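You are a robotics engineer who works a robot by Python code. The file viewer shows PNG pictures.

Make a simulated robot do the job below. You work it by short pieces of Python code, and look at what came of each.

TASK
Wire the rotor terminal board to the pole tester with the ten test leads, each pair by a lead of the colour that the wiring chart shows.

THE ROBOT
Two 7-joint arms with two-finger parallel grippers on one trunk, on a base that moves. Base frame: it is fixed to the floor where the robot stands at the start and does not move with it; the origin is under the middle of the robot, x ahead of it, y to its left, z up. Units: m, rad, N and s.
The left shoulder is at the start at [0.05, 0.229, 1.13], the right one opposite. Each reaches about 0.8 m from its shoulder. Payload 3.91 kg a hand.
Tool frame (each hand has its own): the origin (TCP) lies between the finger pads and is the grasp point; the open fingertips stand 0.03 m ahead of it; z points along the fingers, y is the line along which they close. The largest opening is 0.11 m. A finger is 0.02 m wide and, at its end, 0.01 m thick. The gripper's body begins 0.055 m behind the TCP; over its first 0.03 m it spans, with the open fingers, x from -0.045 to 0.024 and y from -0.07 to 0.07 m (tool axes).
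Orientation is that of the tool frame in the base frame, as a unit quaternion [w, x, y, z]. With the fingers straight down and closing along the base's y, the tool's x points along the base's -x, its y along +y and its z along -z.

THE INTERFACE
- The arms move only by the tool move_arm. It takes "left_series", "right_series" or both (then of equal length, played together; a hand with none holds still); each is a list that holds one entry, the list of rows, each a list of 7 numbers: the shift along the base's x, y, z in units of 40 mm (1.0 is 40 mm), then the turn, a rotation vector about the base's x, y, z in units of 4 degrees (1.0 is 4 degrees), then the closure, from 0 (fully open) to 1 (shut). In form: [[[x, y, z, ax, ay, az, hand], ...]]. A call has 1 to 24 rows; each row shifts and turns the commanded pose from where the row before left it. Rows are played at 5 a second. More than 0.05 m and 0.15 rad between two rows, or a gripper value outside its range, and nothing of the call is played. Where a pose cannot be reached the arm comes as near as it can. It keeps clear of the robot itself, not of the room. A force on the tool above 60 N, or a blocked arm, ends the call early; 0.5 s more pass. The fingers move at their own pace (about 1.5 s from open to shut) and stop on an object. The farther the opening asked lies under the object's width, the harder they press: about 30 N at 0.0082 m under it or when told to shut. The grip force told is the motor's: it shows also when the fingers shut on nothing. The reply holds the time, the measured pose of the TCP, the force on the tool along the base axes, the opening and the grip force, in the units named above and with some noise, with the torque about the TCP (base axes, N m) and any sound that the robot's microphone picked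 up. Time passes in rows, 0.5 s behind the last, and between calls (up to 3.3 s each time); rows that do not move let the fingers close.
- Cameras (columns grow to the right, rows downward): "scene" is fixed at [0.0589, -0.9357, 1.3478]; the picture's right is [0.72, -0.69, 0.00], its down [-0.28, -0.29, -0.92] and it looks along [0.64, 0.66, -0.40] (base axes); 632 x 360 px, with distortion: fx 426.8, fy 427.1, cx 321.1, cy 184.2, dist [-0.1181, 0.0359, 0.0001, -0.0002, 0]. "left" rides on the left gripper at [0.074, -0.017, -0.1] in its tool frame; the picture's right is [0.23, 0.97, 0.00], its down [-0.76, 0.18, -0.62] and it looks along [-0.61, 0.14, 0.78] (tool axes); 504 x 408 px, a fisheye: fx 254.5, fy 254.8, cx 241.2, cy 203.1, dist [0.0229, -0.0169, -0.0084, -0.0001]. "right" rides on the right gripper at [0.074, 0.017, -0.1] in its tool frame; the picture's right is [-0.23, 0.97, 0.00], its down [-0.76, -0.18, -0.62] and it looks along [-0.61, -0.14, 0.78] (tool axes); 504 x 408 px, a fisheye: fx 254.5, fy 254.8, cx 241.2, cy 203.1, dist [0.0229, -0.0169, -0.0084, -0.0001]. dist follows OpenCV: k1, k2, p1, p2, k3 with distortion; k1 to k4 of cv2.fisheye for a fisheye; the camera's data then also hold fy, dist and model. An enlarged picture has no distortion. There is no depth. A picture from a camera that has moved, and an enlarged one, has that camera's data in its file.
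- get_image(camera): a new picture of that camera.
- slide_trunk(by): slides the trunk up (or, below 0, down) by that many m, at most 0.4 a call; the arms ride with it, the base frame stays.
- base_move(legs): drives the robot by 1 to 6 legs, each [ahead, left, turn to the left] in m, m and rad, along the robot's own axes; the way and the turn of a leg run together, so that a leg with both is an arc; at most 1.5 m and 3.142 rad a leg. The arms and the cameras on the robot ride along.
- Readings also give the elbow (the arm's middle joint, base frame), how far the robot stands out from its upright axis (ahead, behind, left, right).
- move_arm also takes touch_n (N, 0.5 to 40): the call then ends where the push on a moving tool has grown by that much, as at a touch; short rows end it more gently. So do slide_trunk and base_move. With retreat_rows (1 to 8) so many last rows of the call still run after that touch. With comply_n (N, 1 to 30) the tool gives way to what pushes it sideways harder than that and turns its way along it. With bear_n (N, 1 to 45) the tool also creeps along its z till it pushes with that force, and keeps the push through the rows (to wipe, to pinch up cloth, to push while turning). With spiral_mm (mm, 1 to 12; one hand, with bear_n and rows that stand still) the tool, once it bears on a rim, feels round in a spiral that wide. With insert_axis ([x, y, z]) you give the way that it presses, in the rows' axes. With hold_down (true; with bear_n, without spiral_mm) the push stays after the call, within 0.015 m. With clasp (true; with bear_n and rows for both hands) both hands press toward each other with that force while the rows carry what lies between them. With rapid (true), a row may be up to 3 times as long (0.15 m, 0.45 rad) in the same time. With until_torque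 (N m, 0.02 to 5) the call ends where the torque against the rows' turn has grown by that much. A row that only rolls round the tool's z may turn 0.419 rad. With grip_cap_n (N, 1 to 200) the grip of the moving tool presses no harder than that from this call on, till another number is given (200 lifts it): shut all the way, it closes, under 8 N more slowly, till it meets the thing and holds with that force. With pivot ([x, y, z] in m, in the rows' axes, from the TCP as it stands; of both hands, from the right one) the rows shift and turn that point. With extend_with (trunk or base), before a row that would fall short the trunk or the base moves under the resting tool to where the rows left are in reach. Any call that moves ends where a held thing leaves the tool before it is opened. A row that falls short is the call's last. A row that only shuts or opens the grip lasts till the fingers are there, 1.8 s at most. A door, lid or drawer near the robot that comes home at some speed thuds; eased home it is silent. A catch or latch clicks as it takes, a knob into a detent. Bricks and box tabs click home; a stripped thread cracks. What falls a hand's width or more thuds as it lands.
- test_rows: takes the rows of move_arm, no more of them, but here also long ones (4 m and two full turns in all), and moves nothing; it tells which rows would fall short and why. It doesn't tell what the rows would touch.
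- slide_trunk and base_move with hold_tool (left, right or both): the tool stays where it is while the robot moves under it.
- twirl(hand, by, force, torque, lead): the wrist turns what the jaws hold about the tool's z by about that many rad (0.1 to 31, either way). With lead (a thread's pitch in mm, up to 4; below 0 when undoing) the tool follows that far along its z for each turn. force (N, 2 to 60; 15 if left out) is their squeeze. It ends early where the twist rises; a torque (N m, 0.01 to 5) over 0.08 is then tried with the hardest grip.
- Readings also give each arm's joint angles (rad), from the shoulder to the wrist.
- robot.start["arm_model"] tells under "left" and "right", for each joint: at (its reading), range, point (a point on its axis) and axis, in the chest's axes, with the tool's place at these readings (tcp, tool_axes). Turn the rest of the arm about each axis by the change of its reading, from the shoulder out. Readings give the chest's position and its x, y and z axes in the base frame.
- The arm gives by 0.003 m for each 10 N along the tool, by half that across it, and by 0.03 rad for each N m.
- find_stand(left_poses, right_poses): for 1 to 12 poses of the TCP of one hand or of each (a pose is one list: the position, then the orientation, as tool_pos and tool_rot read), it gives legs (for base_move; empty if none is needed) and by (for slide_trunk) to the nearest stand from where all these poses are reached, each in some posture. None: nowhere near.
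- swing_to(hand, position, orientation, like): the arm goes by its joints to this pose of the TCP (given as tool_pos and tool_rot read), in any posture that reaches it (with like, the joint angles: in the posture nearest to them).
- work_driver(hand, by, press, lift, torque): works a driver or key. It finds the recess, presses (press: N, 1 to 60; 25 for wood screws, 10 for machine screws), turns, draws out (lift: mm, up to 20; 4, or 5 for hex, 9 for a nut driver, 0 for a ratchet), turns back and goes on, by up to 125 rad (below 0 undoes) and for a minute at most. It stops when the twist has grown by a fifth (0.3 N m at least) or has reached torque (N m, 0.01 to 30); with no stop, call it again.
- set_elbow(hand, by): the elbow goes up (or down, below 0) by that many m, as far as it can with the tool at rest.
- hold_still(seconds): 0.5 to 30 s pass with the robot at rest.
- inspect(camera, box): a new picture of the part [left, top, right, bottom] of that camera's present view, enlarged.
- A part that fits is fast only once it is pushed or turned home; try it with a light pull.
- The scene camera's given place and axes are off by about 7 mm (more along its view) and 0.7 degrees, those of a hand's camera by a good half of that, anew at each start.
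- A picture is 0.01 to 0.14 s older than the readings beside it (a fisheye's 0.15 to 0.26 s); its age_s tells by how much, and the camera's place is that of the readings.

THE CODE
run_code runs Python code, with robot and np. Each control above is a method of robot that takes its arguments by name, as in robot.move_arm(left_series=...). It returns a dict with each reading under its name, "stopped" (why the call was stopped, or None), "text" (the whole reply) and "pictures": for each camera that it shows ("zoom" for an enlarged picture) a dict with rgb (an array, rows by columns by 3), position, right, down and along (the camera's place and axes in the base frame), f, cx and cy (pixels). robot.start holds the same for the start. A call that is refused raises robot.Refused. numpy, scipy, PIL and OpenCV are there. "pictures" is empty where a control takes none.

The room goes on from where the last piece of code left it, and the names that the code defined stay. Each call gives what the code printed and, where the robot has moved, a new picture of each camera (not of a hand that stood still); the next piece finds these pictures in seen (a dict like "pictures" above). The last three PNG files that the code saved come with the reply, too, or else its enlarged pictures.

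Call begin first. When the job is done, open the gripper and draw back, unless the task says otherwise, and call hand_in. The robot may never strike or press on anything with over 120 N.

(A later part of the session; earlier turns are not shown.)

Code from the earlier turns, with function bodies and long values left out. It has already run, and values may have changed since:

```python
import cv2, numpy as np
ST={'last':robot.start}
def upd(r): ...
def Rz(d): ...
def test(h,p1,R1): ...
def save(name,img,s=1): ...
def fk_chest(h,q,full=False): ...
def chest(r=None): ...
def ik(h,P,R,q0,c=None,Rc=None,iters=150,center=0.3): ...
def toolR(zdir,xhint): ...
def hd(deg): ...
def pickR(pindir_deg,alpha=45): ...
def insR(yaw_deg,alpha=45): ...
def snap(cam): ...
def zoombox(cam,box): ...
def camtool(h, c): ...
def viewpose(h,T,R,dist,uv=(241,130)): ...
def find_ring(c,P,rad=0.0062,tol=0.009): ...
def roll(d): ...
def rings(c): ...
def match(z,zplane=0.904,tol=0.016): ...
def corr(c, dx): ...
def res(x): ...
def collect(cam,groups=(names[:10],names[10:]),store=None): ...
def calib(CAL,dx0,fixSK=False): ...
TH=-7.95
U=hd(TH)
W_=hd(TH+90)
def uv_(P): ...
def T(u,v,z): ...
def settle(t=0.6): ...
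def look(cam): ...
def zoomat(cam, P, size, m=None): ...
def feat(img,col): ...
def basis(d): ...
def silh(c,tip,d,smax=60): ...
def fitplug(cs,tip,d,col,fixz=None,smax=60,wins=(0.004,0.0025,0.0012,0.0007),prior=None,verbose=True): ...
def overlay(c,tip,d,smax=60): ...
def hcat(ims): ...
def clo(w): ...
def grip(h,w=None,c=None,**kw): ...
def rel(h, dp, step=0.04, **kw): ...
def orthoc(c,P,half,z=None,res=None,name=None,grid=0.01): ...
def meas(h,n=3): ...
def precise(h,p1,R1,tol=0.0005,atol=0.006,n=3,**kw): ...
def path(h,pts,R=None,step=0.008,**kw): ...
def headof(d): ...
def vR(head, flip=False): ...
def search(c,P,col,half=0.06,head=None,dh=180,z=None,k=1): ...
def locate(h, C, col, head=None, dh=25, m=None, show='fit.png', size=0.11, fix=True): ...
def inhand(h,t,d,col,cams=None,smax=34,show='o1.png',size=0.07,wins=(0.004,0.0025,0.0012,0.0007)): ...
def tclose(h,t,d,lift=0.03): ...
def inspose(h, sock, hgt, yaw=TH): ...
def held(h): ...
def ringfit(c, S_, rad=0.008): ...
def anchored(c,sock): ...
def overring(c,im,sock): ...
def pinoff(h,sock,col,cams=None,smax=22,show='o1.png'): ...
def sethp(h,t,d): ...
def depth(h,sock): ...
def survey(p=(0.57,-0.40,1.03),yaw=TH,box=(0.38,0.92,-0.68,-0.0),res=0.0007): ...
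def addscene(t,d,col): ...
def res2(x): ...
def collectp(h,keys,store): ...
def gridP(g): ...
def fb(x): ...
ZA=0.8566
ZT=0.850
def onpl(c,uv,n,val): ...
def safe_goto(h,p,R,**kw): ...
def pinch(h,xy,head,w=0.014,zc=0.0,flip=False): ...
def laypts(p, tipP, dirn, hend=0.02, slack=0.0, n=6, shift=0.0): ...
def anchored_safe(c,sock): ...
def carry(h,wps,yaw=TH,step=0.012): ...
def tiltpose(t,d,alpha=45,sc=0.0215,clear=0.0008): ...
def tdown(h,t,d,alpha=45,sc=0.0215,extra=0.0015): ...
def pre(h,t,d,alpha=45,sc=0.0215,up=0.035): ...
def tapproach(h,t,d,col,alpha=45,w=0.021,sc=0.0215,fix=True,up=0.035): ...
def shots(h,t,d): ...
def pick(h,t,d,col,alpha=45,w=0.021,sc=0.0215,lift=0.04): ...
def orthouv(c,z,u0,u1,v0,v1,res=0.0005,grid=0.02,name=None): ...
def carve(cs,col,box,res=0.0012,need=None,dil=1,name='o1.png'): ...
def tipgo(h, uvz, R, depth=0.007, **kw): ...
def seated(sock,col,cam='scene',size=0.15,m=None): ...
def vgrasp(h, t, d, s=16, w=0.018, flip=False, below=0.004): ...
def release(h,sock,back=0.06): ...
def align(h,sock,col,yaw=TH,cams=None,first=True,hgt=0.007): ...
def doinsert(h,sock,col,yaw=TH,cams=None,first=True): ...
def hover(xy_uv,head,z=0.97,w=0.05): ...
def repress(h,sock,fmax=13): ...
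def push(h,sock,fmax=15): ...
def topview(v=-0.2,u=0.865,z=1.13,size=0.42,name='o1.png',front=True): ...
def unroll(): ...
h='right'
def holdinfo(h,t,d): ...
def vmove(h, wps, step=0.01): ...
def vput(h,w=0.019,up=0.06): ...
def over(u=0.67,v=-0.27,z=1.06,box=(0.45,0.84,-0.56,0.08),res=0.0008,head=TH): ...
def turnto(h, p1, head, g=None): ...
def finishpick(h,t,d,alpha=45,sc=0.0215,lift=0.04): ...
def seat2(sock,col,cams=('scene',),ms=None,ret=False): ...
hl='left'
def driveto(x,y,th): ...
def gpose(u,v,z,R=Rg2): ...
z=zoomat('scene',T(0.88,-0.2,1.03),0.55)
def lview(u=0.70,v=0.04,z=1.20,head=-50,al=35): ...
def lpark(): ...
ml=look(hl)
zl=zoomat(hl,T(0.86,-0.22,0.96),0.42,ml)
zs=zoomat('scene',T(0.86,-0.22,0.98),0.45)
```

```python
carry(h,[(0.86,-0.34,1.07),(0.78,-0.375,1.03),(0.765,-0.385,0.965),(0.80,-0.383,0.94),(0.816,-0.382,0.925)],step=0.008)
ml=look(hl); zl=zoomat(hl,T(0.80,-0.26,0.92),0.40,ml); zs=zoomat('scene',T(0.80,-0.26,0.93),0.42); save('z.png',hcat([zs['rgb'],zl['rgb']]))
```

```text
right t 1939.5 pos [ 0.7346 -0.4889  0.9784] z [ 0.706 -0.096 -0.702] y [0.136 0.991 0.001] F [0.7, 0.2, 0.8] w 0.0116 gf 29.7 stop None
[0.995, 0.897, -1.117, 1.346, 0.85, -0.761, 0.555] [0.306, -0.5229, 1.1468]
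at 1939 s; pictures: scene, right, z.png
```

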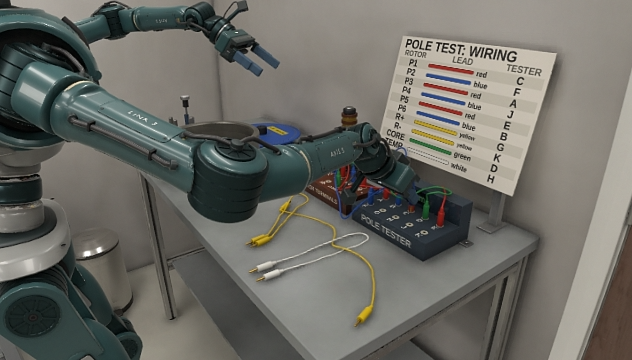

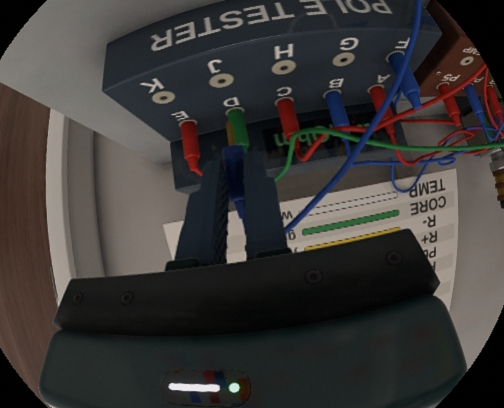

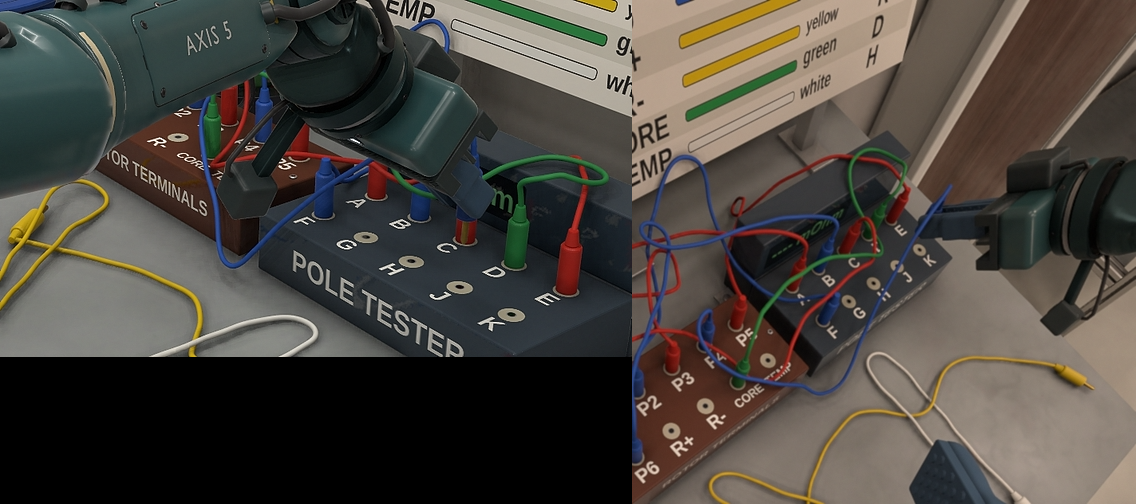

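```python
ok=doinsert(h,'J','blue')
if ok:
    for s,c in (('J','blue'),('P4','blue'),('CORE','green')): seat2(s,c)
```

```text
fit tip [ 0.7551 -0.4908  0.927 ] d [-0.0365  0.0111 -0.9993] head 163.1 n [69, 66] med err mm 0.27
in hand [0.0222 0.0008 0.0507] [0.7381 0.0053 0.6746] change mm [-1.   0.8 -2.7]
pin-sock mm [ 0.08 -0.68  7.15] lean [-0.5  1. ] anch [[-0.7, -0.7, -1.0], [0.0, 0.1, 0.1]]
pin-sock mm [-0.26 -0.12  7.17] lean [-0.5  1. ] anch [[-0.1, -0.1, -0.1], [0.0, 0.0, 0.1]]
push -2.2/0 -1.2/0 2.6/-1 6.3/2 6.1/4 10.3/2 12.7/5 12.7/6 13.9/9 17.5/8 17.6/11 17.6/13 17.6/16 F [-5.5, 1.2, 16.3]
unload 17.6/13 17.6/11 17.6/8 17.5/6 17.5/3 17.5/2 F [0.9, 0.0, 2.4]
J blue fit tip [ 0.7551 -0.4909  0.8777] d [-0.0009  0.0112 -0.9999] head 94.4 n [98] med err mm 0.10
   depth mm 17.8
J blue fit tip [ 0.7551 -0.4909  0.8776] d [-0.0024  0.0097 -0.9999] head 103.6 n [98] med err mm 0.10
   depth mm 17.9
P4 blue fit tip [ 0.8387 -0.2503  0.8777] d [ 0.  0. -1.] head 0.0 n [] med err mm nan
   depth mm 17.8
CORE green fit tip [ 0.7894 -0.2433  0.8787] d [-0.0049  0.0039 -1.    ] head 141.4 n [64] med err mm 0.15
   depth mm 16.8
at 1974 s; pictures: scene, right, al.png, o1.png, z.png
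```

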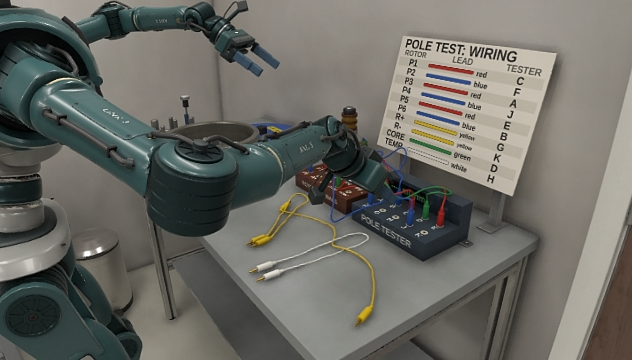

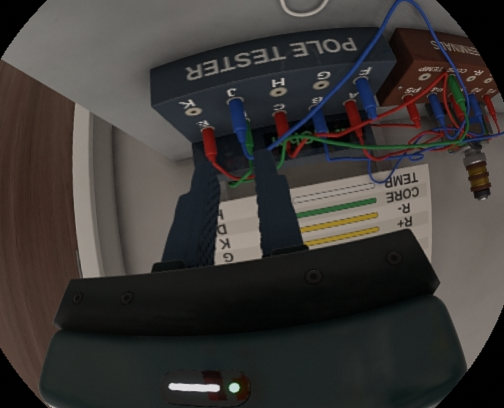

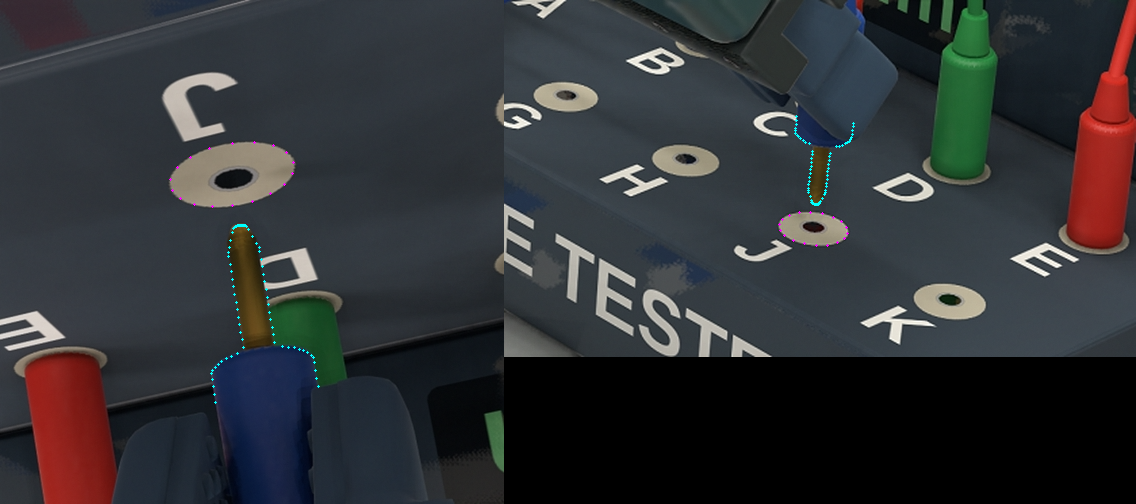

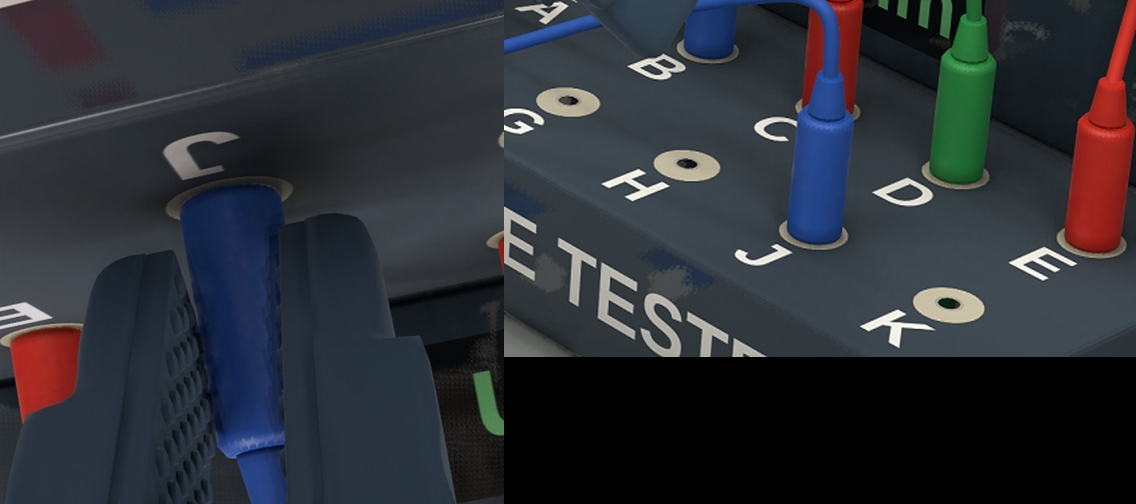

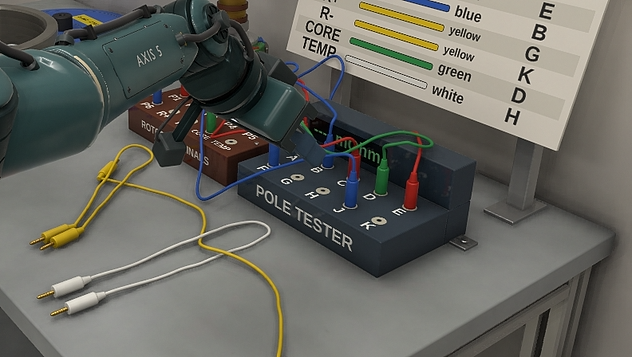

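```python
r=rel(h,-0.06*U+[0,0,0.07],step=0.01,touch_n=3); print(r['stopped'])
lpark()
r=safe_goto(h,T(0.62,-0.3,1.10),vR(TH-180),g=clo(0.11),quiet=True); print(r['right_joint angles'],r['right_elbow'])
r=upd(robot.set_elbow(hand='right',by=0.08)); print(r['right_joint angles'],r['right_elbow'])
turnto(h,T(0.70,-0.25,1.10),TH); settle(1.0)
m=look(h); orthouv(m,ZA,0.45,0.88,-0.58,0.06,res=0.0008,name='o1.png')
z=zoomat(h,T(0.68,-0.2,0.86),0.32,m); save('z.png',z['rgb'])
for s,c in (('P4','blue'),('CORE','green')): seat2(s,c)
```

```text
None
[1.297, 0.918, -1.079, 1.723, 1.443, -1.866, 0.733] [0.3236, -0.5284, 1.2079]
[1.808, 0.965, -1.759, 1.723, 1.703, -1.559, 0.733] [0.3138, -0.5351, 1.2935]
P4 blue fit tip [ 0.8388 -0.2503  0.8778] d [-0.0015 -0.0016 -1.    ] head -132.9 n [98] med err mm 0.08
   depth mm 17.6
CORE green fit tip [ 0.7896 -0.2433  0.8777] d [-0.0011  0.0023 -1.    ] head 115.4 n [93] med err mm 0.12
   depth mm 17.8
at 1991 s; pictures: scene, right, left, o1.png, z.png
```

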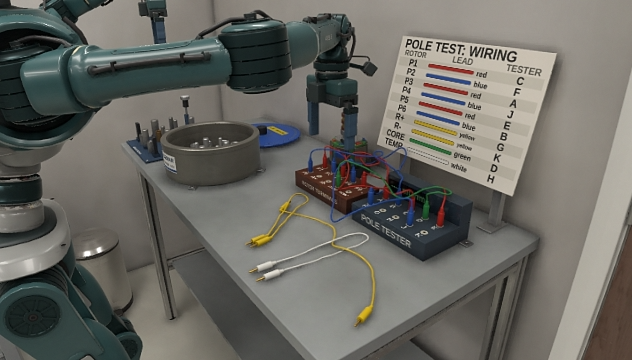

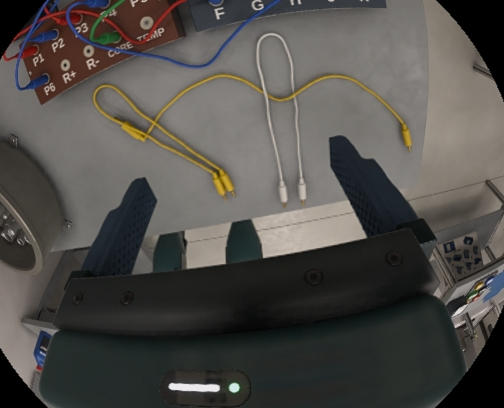

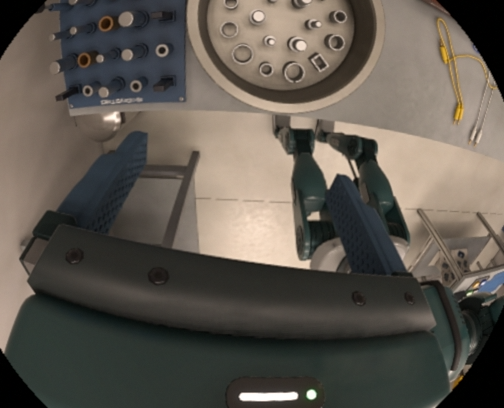

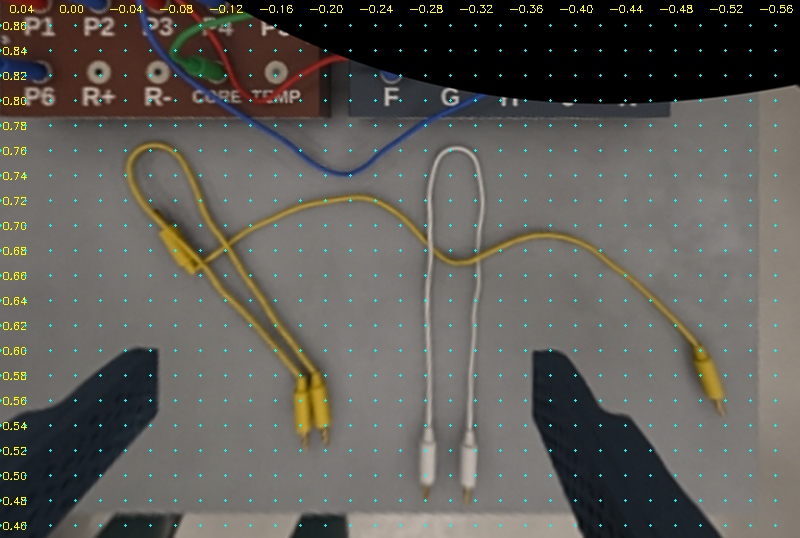

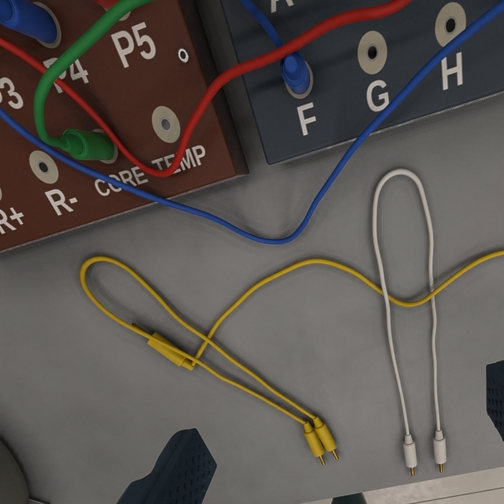

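```python
turnto(h,T(0.58,-0.19,0.96),TH-176,g=clo(0.04)); settle(1.0)
m=look(h)
ta,da=locate(h,T(0.558,-0.181,0)[:2],'yellow',TH-178,dh=8,m=m,size=0.08,show='fit.png'); print(uv_(ta),headof(da)-TH)
tb,db=locate(h,T(0.561,-0.197,0)[:2],'yellow',TH-172,dh=8,m=m,size=0.08,show='o1.png'); print(uv_(tb),headof(db)-TH)
```

```text
score 1.22 fit tip [ 0.4879 -0.2558  0.8566] d [-0.9969  0.0786 -0.0001] head 175.5 n [151] med err mm 0.06
[[ 0.5186 -0.1859  0.8566]] 183.44090374733568
score 1.18 fit tip [ 0.4896 -0.2734  0.8566] d [-0.9998 -0.0184  0.    ] head -178.9 n [150] med err mm 0.11
[[ 0.5227 -0.203   0.8566]] -170.99785633663512
at 1998 s; pictures: scene, right, fit.png, o1.png
```

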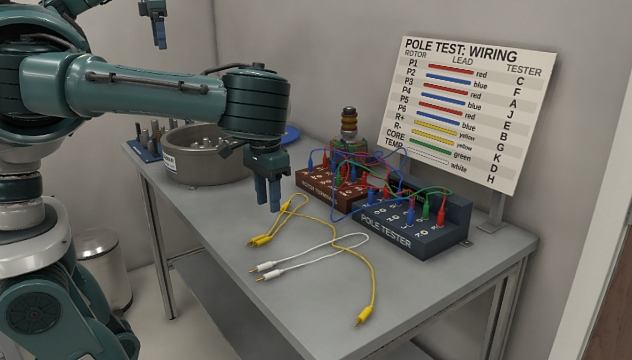

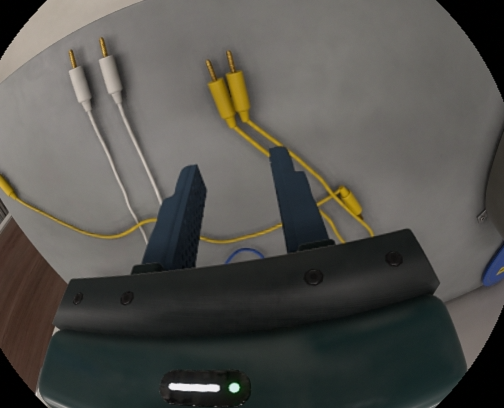

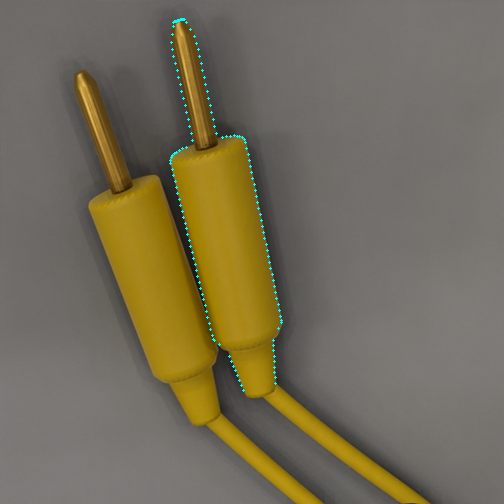

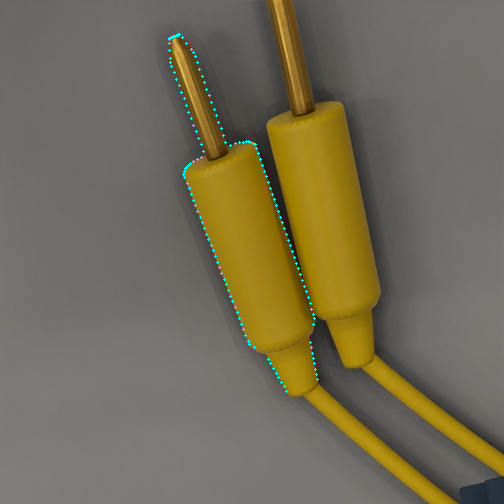

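```python
vgrasp(h,ta+0.0014*W_,da,s=-14.5,w=0.0095,below=0.0045)
holdinfo(h,ta+0.0014*W_,da); assert 0.0015<ST['last']['right_gripper_width']<0.004
rel(h,[0,0,0.014],step=0.004)
vmove(h,[(0.565,-0.14,0.875,-175),(0.555,-0.075,0.872,-175),(0.56,-0.085,0.862,-175)],step=0.006)
vput(h,w=0.014,up=0.08); grip(h,w=0.04); safe_goto(h,T(0.59,-0.11,0.98),vR(TH-175),quiet=True); settle(2)
m=look(h); orthouv(m,ZA,0.47,0.76,-0.30,0.04,res=0.0005,name='o1.png')
```

```text
precise 1 err mm [ 0.2  1.3 -0.9] deg 0.32
right t 2005.8 pos [ 0.4914 -0.2534  0.8803] z [-0.004  0.002 -1.   ] y [0.082 0.997 0.002] F [0.3, 0.4, 0.5] w 0.0086 gf 0.1 stop None
width 0.0026
right t 2015.0 pos [ 0.4887 -0.157   0.8875] z [-0.004  0.002 -1.   ] y [0.056 0.998 0.002] F [0.6, -0.5, 0.0] w 0.0026 gf 29.8 stop None
[1.26, 0.497, -1.812, 1.908, 1.175, -1.307, 1.405]
right t 2016.1 pos [ 0.4889 -0.1582  0.8817] z [-0.004  0.    -1.   ] y [ 0.056  0.998 -0.   ] F [0.5, -0.3, 0.4] w 0.0026 gf 29.7 stop None
at 2025 s; pictures: scene, right, o1.png
```

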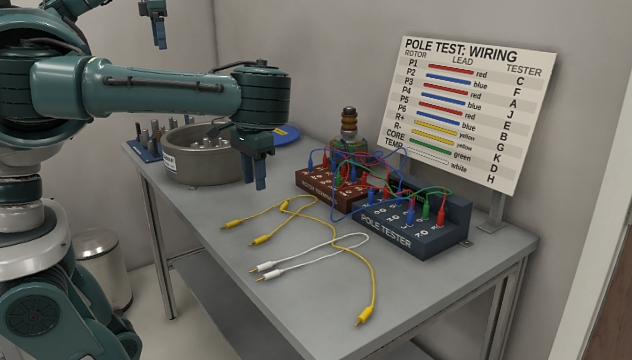

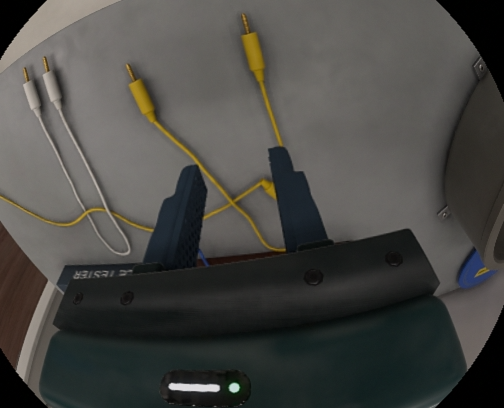

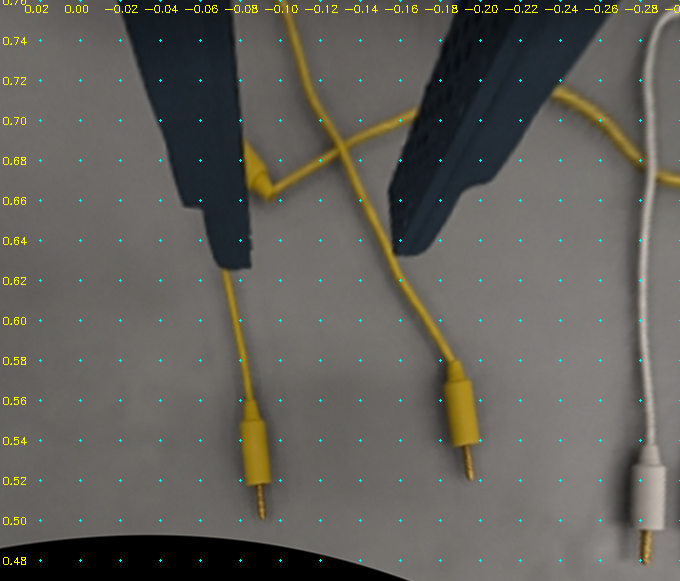

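```python
tY,dY=locate(h,T(0.535,-0.088,0)[:2],'yellow',TH-174,dh=12,m=m,size=0.09,show=None); print(uv_(tY),headof(dY)-TH)
tY,dY=tapproach(h,tY,dY,'yellow',alpha=45)
ok=finishpick(h,tY,dY,45)
if ok:
    rel(h,[0,0,0.03],step=0.01)
    carry(h,[(0.62,-0.09,0.95),(0.70,-0.10,0.965),(0.765,-0.085,0.96)])
    z=zoomat('scene',T(0.74,-0.08,0.93),0.42); save('z.png',z['rgb'])
```

```text
score 1.29 fit tip [ 0.4835 -0.1592  0.8566] d [-0.9996  0.0298 -0.    ] head 178.3 n [152] med err mm 0.19
[[ 0.5009 -0.0908  0.8566]] 186.24311090934694
[1.237, 0.15, -1.709, 0.967, 1.918, -1.831, 0.726]
score 1.26 fit tip [ 0.4846 -0.1595  0.8566] d [-0.9997  0.0262 -0.0003] head 178.5 n [150] med err mm 0.15
precise 1 err mm [-0.3  0.8 -2. ] deg 0.22
no touch dz mm -0.6 F [-0.1, 0.7, -0.7]
right t 2035.9 pos [ 0.5372 -0.1605  0.8779] z [-0.709  0.019 -0.705] y [ 0.028  1.    -0.001] F [0.4, -0.4, 0.4] w 0.0116 gf 30.1 stop None
right t 2038.3 pos [ 0.5367 -0.1596  0.9164] z [-0.709  0.019 -0.705] y [ 0.028  1.    -0.001] F [-0.3, -0.1, 0.2] w 0.0116 gf 30.2 stop None
expected in tool [0.022  0.     0.0525] [0.7047 0.     0.7095]
right t 2047.6 pos [ 0.7231 -0.1877  1.0109] z [ 0.698 -0.099 -0.71 ] y [ 0.14  0.99 -0.  ] F [0.0, 0.9, 0.7] w 0.0116 gf 29.7 stop None
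[1.531, 0.401, -1.857, 1.609, 0.688, -1.11, 1.541] [0.4369, -0.4122, 1.2342]
at 2048 s; pictures: scene, right, fit.png, o1.png, z.png
```

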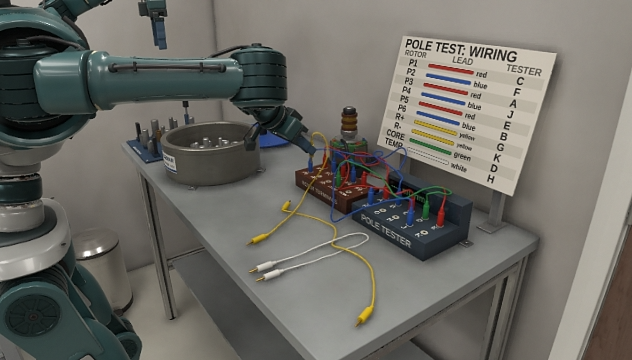

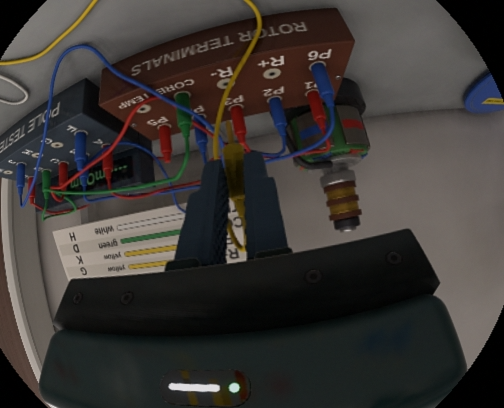

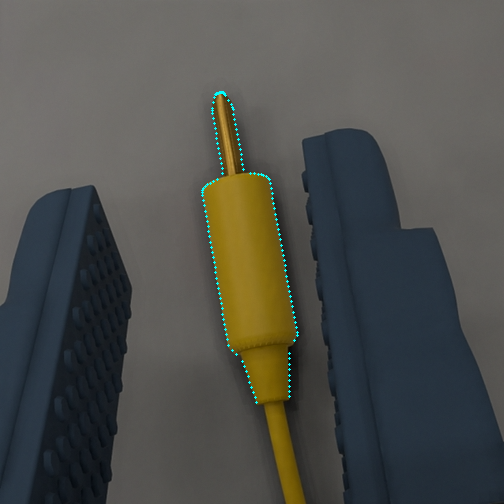

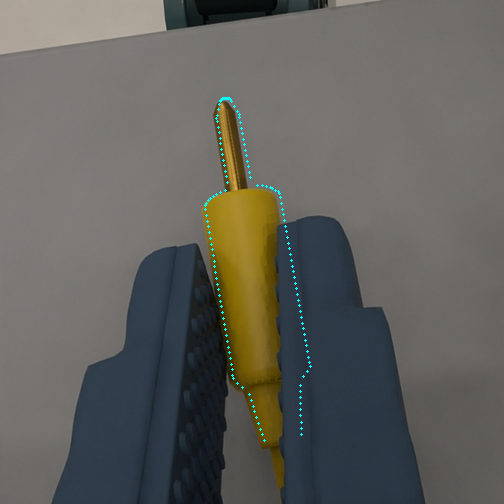

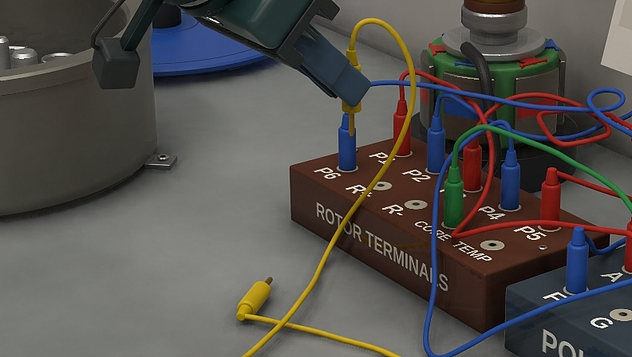

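```python
carry(h,[(0.745,-0.14,0.97,TH+30),(0.765,-0.16,0.975,TH+40)],step=0.008)
m1=look(h)
carry(h,[(0.785,-0.10,0.975,TH+30),(0.80,-0.06,0.965,TH+15)],step=0.008)
z=zoomat('scene',T(0.77,-0.06,0.95),0.42); save('z.png',z['rgb']); save('o1.png',m1['rgb'])
```

```text
right t 2052.0 pos [ 0.718  -0.2757  1.0257] z [ 0.602  0.374 -0.706] y [-0.528  0.849 -0.001] F [0.4, -0.4, -0.7] w 0.0116 gf 30.0 stop None
[1.705, 0.737, -2.091, 1.573, 1.51, -0.365, 0.218] [0.3734, -0.4934, 1.2815]
right t 2056.8 pos [ 0.7631 -0.173   1.0196] z [ 0.698  0.089 -0.71 ] y [-0.124  0.992  0.003] F [-1.1, 0.3, -0.4] w 0.0116 gf 30.2 stop None
[1.593, 0.365, -1.941, 1.445, 0.85, -0.777, 1.248] [0.4417, -0.399, 1.2589]
at 2057 s; pictures: scene, right, z.png, o1.png
```

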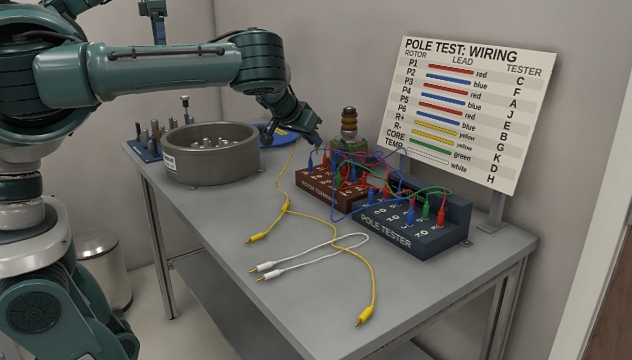

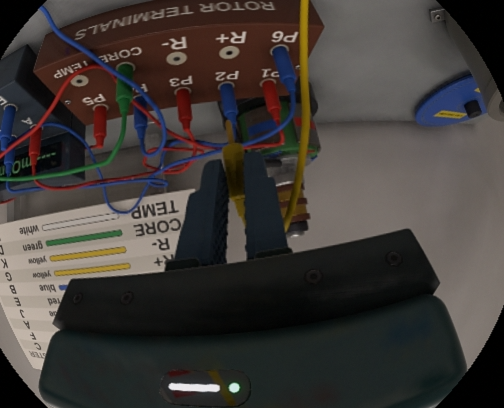

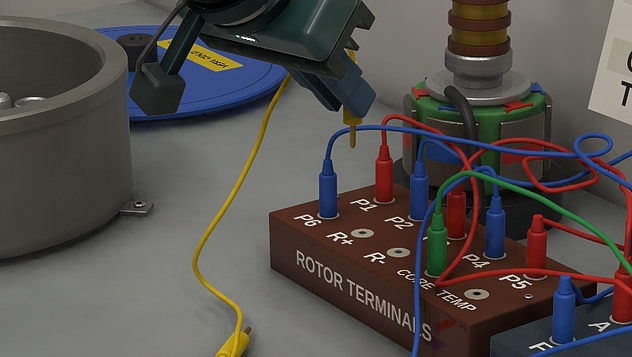

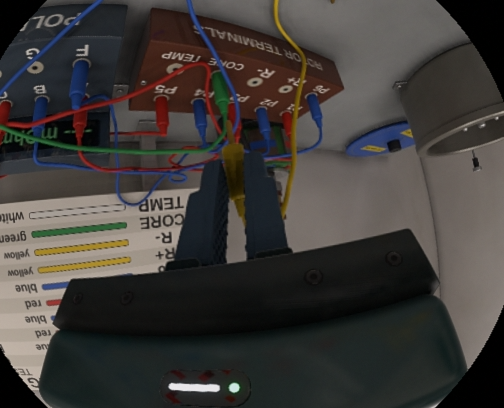

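```python
carry(h,[(0.81,-0.05,0.945,TH+3),(0.816,-0.047,0.925)],step=0.006)
ok=doinsert(h,'R+','yellow')
if ok:
    for s,c in (('R+','yellow'),('P6','blue')): seat2(s,c)
```

```text
right t 2060.3 pos [ 0.7807 -0.1569  0.9797] z [ 0.698 -0.096 -0.71 ] y [ 0.136  0.991 -0.   ] F [0.3, 0.1, -0.8] w 0.0116 gf 30.1 stop None
[1.484, 0.182, -1.913, 1.236, 0.756, -0.951, 1.477] [0.4555, -0.3477, 1.2217]
fit tip [ 0.8008 -0.1604  0.925 ] d [-0.0065  0.0024 -1.    ] head 159.8 n [77, 76] med err mm 0.17
in hand [ 0.0241 -0.0008  0.0532] [0.7094 0.0016 0.7048] change mm [ 2.1 -0.8  0.7]
pin-sock mm [-0.33  0.25  6.61] lean [ 0. -0.] anch [[0.4, 0.3, 0.7], [-0.1, 0.1, 0.1]]
push -1.1/-1 0.5/0 3.1/-0 5.0/2 9.3/3 11.6/2 13.5/5 13.9/8 16.3/9 17.9/8 18.4/10 18.4/14 18.4/17 F [-1.7, -2.7, 16.7]
unload 18.4/15 18.3/10 18.5/5 18.4/4 18.3/3 18.3/3 18.3/-3 F [-0.6, 0.3, -3.1]
R+ yellow fit tip [ 0.8014 -0.1601  0.8779] d [ 0.0307  0.0273 -0.9992] head 41.6 n [103] med err mm 0.22
   depth mm 17.6
R+ yellow fit tip [ 0.8013 -0.16    0.8775] d [ 0.0034  0.0049 -1.    ] head 55.1 n [102] med err mm 0.23
   depth mm 17.9
P6 blue fit tip [ 0.807  -0.1185  0.8776] d [ 0.0003  0.0037 -1.    ] head 84.6 n [98] med err mm 0.19
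   depth mm 17.9
at 2098 s; pictures: scene, right, al.png, o1.png, z.png
```

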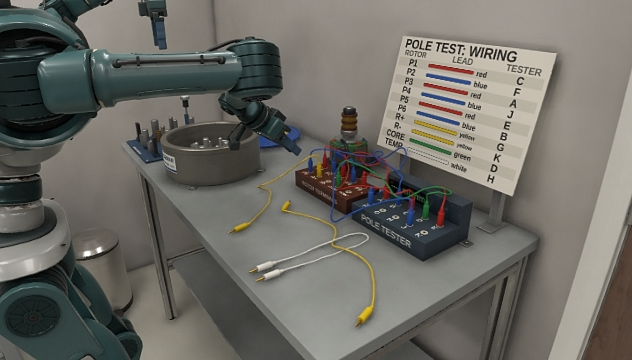

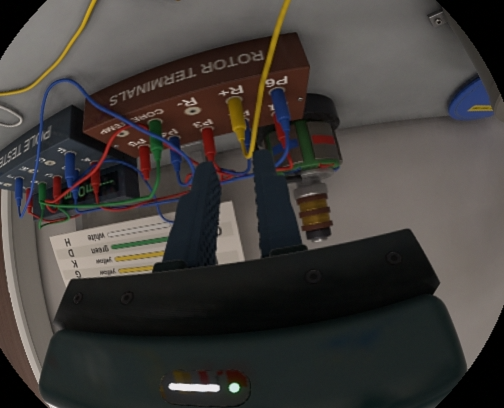

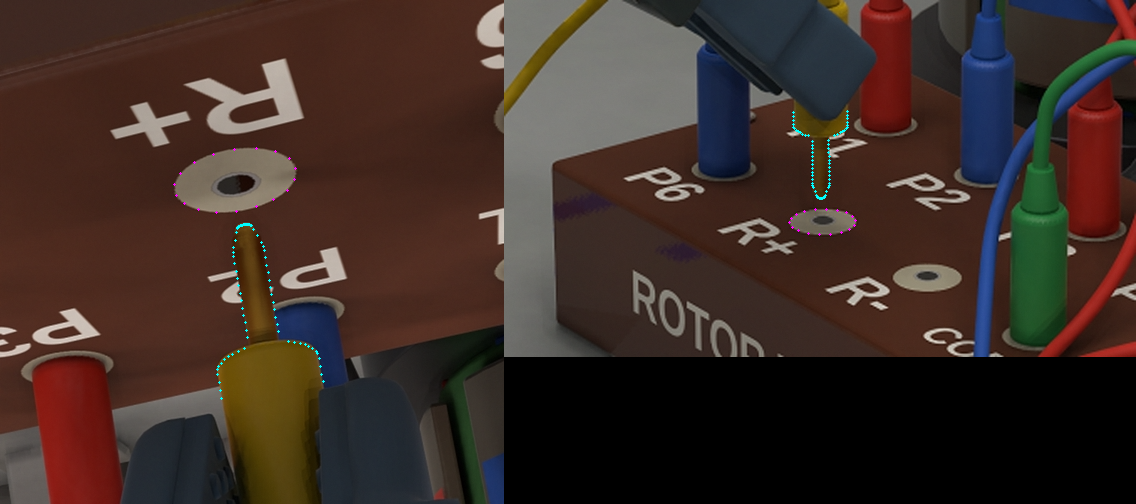

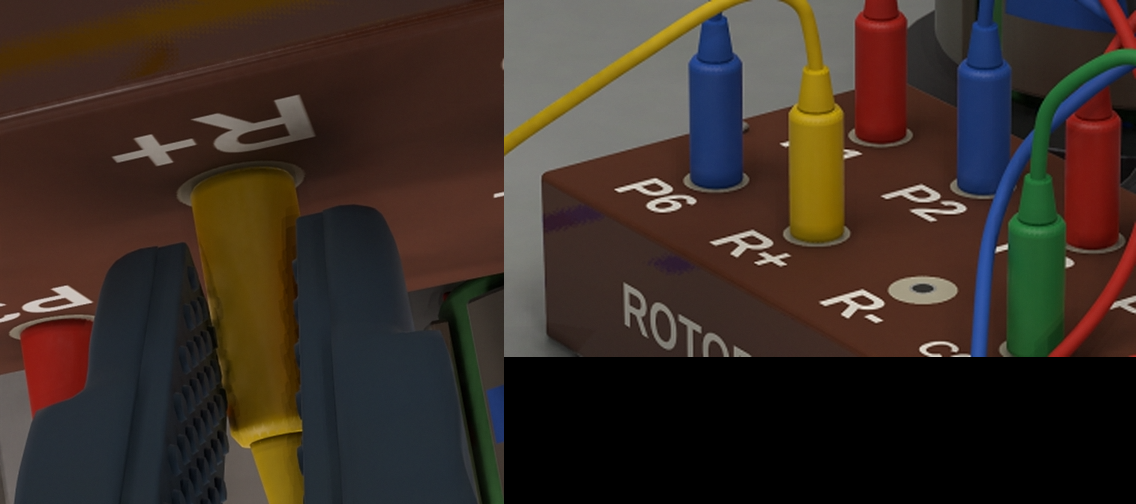

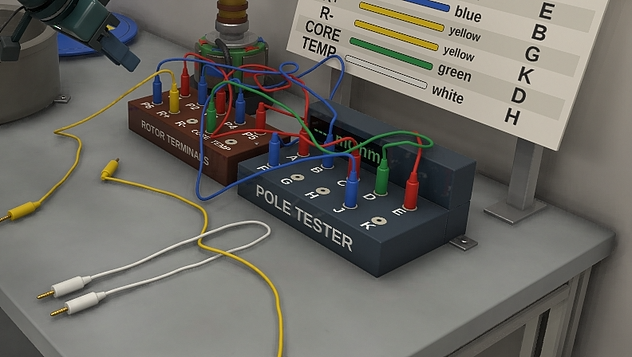

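```python
r=rel(h,-0.04*U+[0,0,0.04],step=0.008,touch_n=3); print(r['stopped'])
safe_goto(h,T(0.63,-0.11,1.02),vR(TH-160),g=clo(0.06),quiet=True); settle(1.0)
m=look(h); orthouv(m,ZA,0.47,0.78,-0.36,0.06,res=0.0006,name='o1.png')
```

```text
None
at 2103 s; pictures: scene, right, o1.png
```

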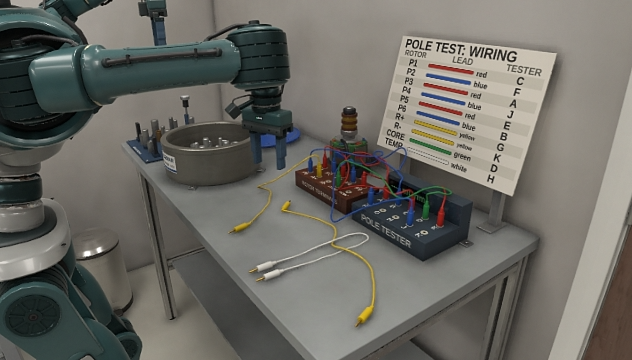

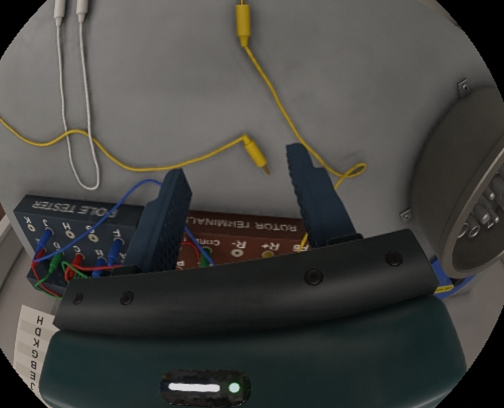

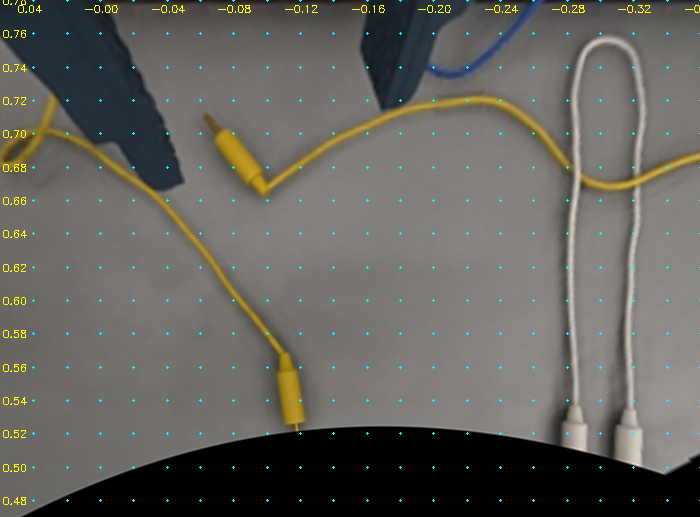

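```python
tY,dY=locate(h,T(0.686,-0.083,0)[:2],'yellow',TH+38,dh=12,m=m,size=0.10,show='fit.png'); print(uv_(tY),headof(dY)-TH)
vgrasp(h,tY,dY,s=12,w=0.022,flip=True)
holdinfo(h,tY,dY); assert 0.010<ST['last']['right_gripper_width']<0.0125
rel(h,[0,0,0.02],step=0.004)
vmove(h,[(0.655,-0.125,0.88,80),(0.62,-0.16,0.88,125),(0.58,-0.185,0.872,165),(0.57,-0.19,0.863,175)],step=0.006)
vput(h,w=0.018,up=0.09); settle(1.5)
z=zoomat('scene',T(0.65,-0.18,0.87),0.55); save('z.png',z['rgb'])
```

```text
score 1.28 fit tip [ 0.697  -0.1597  0.8565] d [ 0.864   0.5035 -0.0029] head 30.2 n [146] med err mm 0.20
[[ 0.7124 -0.0618  0.8565]] 38.18393682435447
precise 1 err mm [ 0.3 -1.3 -0.3] deg 0.48
right t 2111.7 pos [ 0.6715 -0.1779  0.8817] z [ 0.    -0.008 -1.   ] y [-0.502  0.865 -0.007] F [-0.9, 0.1, 0.9] w 0.0218 gf 0.1 stop None
width 0.0119
right t 2124.2 pos [ 0.5114 -0.2586  0.8874] z [-0.004 -0.004 -1.   ] y [-0.221 -0.975  0.004] F [1.0, 0.8, -0.7] w 0.0119 gf 30.5 stop None
[1.475, 0.7, -2.042, 1.881, 1.318, -1.096, -1.805]
right t 2125.8 pos [ 0.5128 -0.2578  0.8826] z [-0.004 -0.004 -1.   ] y [-0.223 -0.975  0.004] F [0.5, -0.2, 1.0] w 0.0119 gf 30.0 stop stopped in row 4 (right hand): the force on the tool changed by as much as was asked; the commanded pose now lies on the row's line, as far along as the tool got
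at 2132 s; pictures: scene, right, fit.png, z.png
```

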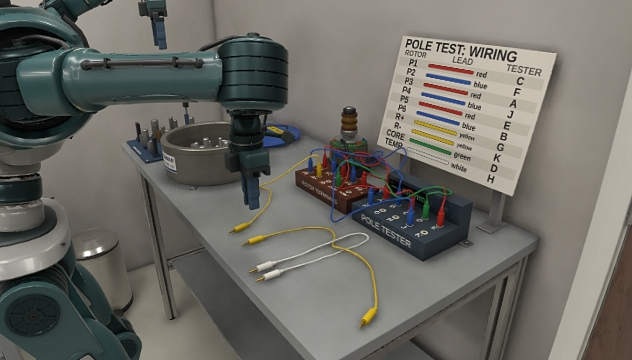

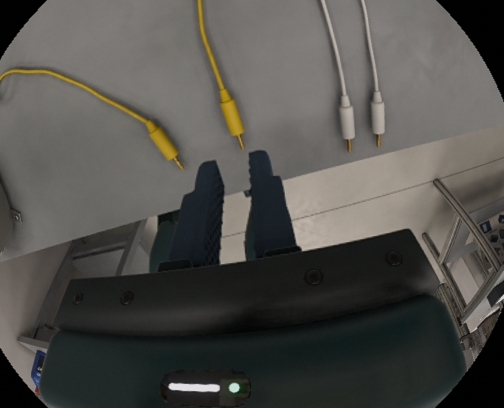

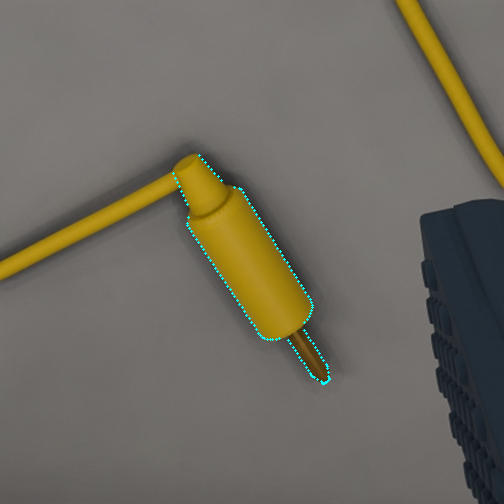

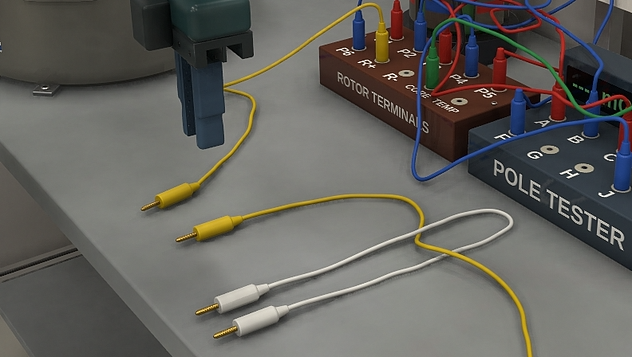

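```python
zs=zoomat('scene',T(0.58,-0.5,0.86),0.3); orthouv(zs,ZT,0.48,0.68,-0.6,-0.42,res=0.0005,name='z.png')
turnto(h,T(0.58,-0.11,0.97),TH-172,g=clo(0.04)); settle(1.0)
tY,dY=locate(h,T(0.543,-0.114,0)[:2],'yellow',TH-172,dh=20,size=0.10,show='fit.png'); print(uv_(tY),headof(dY)-TH)
```

```text
score 1.30 fit tip [ 0.4889 -0.1883  0.8566] d [-0.9997 -0.024   0.0001] head -178.6 n [150] med err mm 0.16
[[ 0.5102 -0.1188  0.8566]] -170.67595882417956
at 2139 s; pictures: scene, right, z.png, fit.png
```

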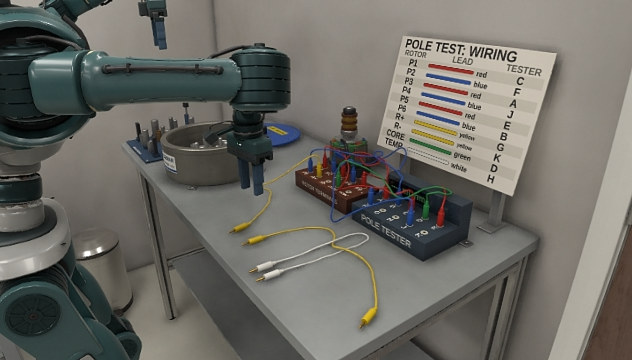

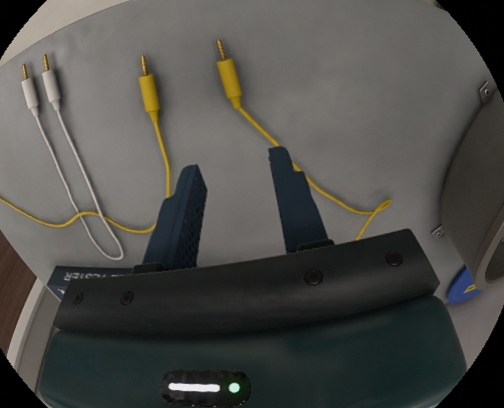

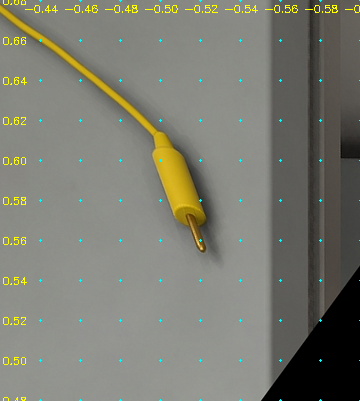

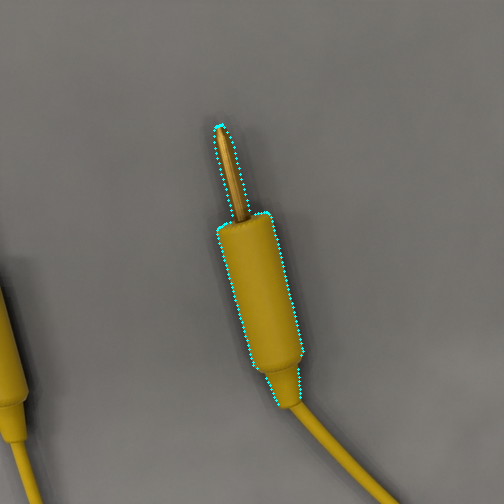

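```python
tY,dY=tapproach(h,tY,dY,'yellow',alpha=45)
ok=finishpick(h,tY,dY,45)
if ok:
    rel(h,[0,0,0.03],step=0.01)
    carry(h,[(0.57,-0.14,0.95),(0.56,-0.22,0.985),(0.63,-0.31,0.98),(0.73,-0.335,0.975)])
    z=zoomat('scene',T(0.72,-0.18,0.93),0.55); save('z.png',z['rgb'])
```

```text
[1.293, 0.173, -1.822, 0.965, 1.97, -1.812, 0.628]
score 1.27 fit tip [ 0.4884 -0.1886  0.8566] d [-0.9997 -0.0241 -0.0002] head -178.6 n [152] med err mm 0.15
precise 1 err mm [ 0.   0.  -0.2] deg 0.51
stop dz mm -0.2 F [0.4, -0.9, 0.3]
right t 2150.4 pos [ 0.5414 -0.1884  0.8786] z [-0.701 -0.017 -0.713] y [-0.027  1.     0.002] F [0.5, -0.3, 0.7] w 0.0115 gf 30.2 stop None
right t 2152.8 pos [ 0.5424 -0.1891  0.9185] z [-0.701 -0.017 -0.713] y [-0.027  1.     0.002] F [0.3, 0.7, -0.3] w 0.0115 gf 29.9 stop None
expected in tool [0.0227 0.     0.053 ] [0.7124 0.     0.7018]
Traceback (most recent call last):
  File "code216", line 5, in <module>
    carry(h,[(0.57,-0.14,0.95),(0.56,-0.22,0.985),(0.63,-0.31,0.98),(0.73,-0.335,0.975)])
    ~~~~~^^^^^^^^^^^^^^^^^^^^^^^^^^^^^^^^^^^^^^^^^^^^^^^^^^^^^^^^^^^^^^^^^^^^^^^^^^^^^^^^
  File "code75", line 5, in carry
    p,R=inspose(h,T(*w[:3]),0,y); r=safe_goto(h,p,R,step=step,astep=0.1,quiet=True)
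                                    ~~~~~~~~~^^^^^^^^^^^^^^^^^^^^^^^^^^^^^^^^^^^^^^
  File "code64", line 4, in safe_goto
    if not tx.startswith('every'): raise RuntimeError(tx)
                                   ^^^^^^^^^^^^^^^^^^^^^^
RuntimeError: right hand would fall short: row 11, 12 (row 11: joint 4 at its end (1 is at the shoulder); short by 0.009 m and 0.0 rad; the last pose is in reach with the trunk moved by -0.2 m; with extend_with the robot looks for a place from which the rows are in reach)
at 2158 s; pictures: scene, right, fit.png, o1.png
```

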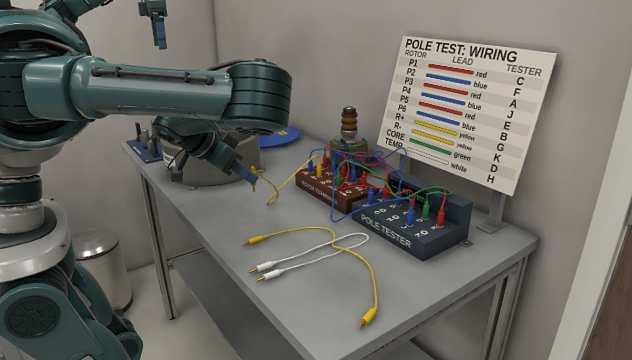

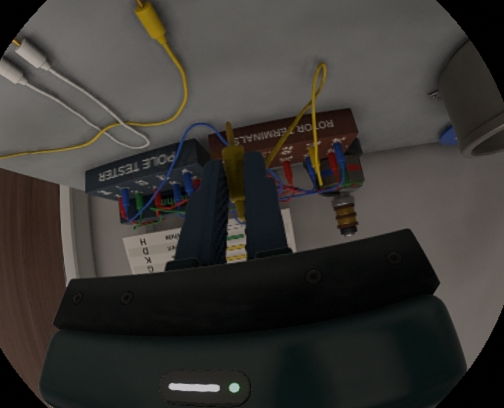

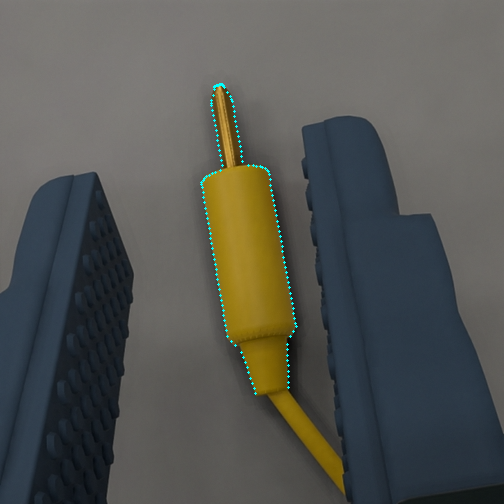

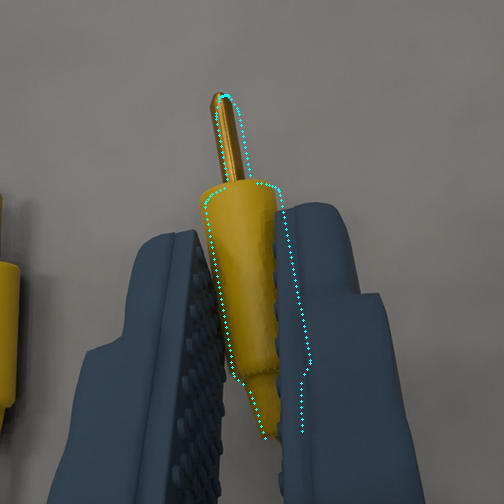

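```python
carry(h,[(0.61,-0.22,0.985),(0.65,-0.31,0.98),(0.73,-0.335,0.975)])
z=zoomat('scene',T(0.72,-0.18,0.93),0.55); save('z.png',z['rgb'])
```

```text
right t 2164.9 pos [ 0.6569 -0.428   1.0285] z [ 0.708 -0.095 -0.699] y [0.137 0.991 0.004] F [1.2, 1.1, 0.4] w 0.0115 gf 30.5 stop None
[1.71, 1.098, -2.032, 1.859, 0.75, -0.749, 1.204] [0.279, -0.552, 1.2634]
at 2165 s; pictures: scene, right, z.png
```

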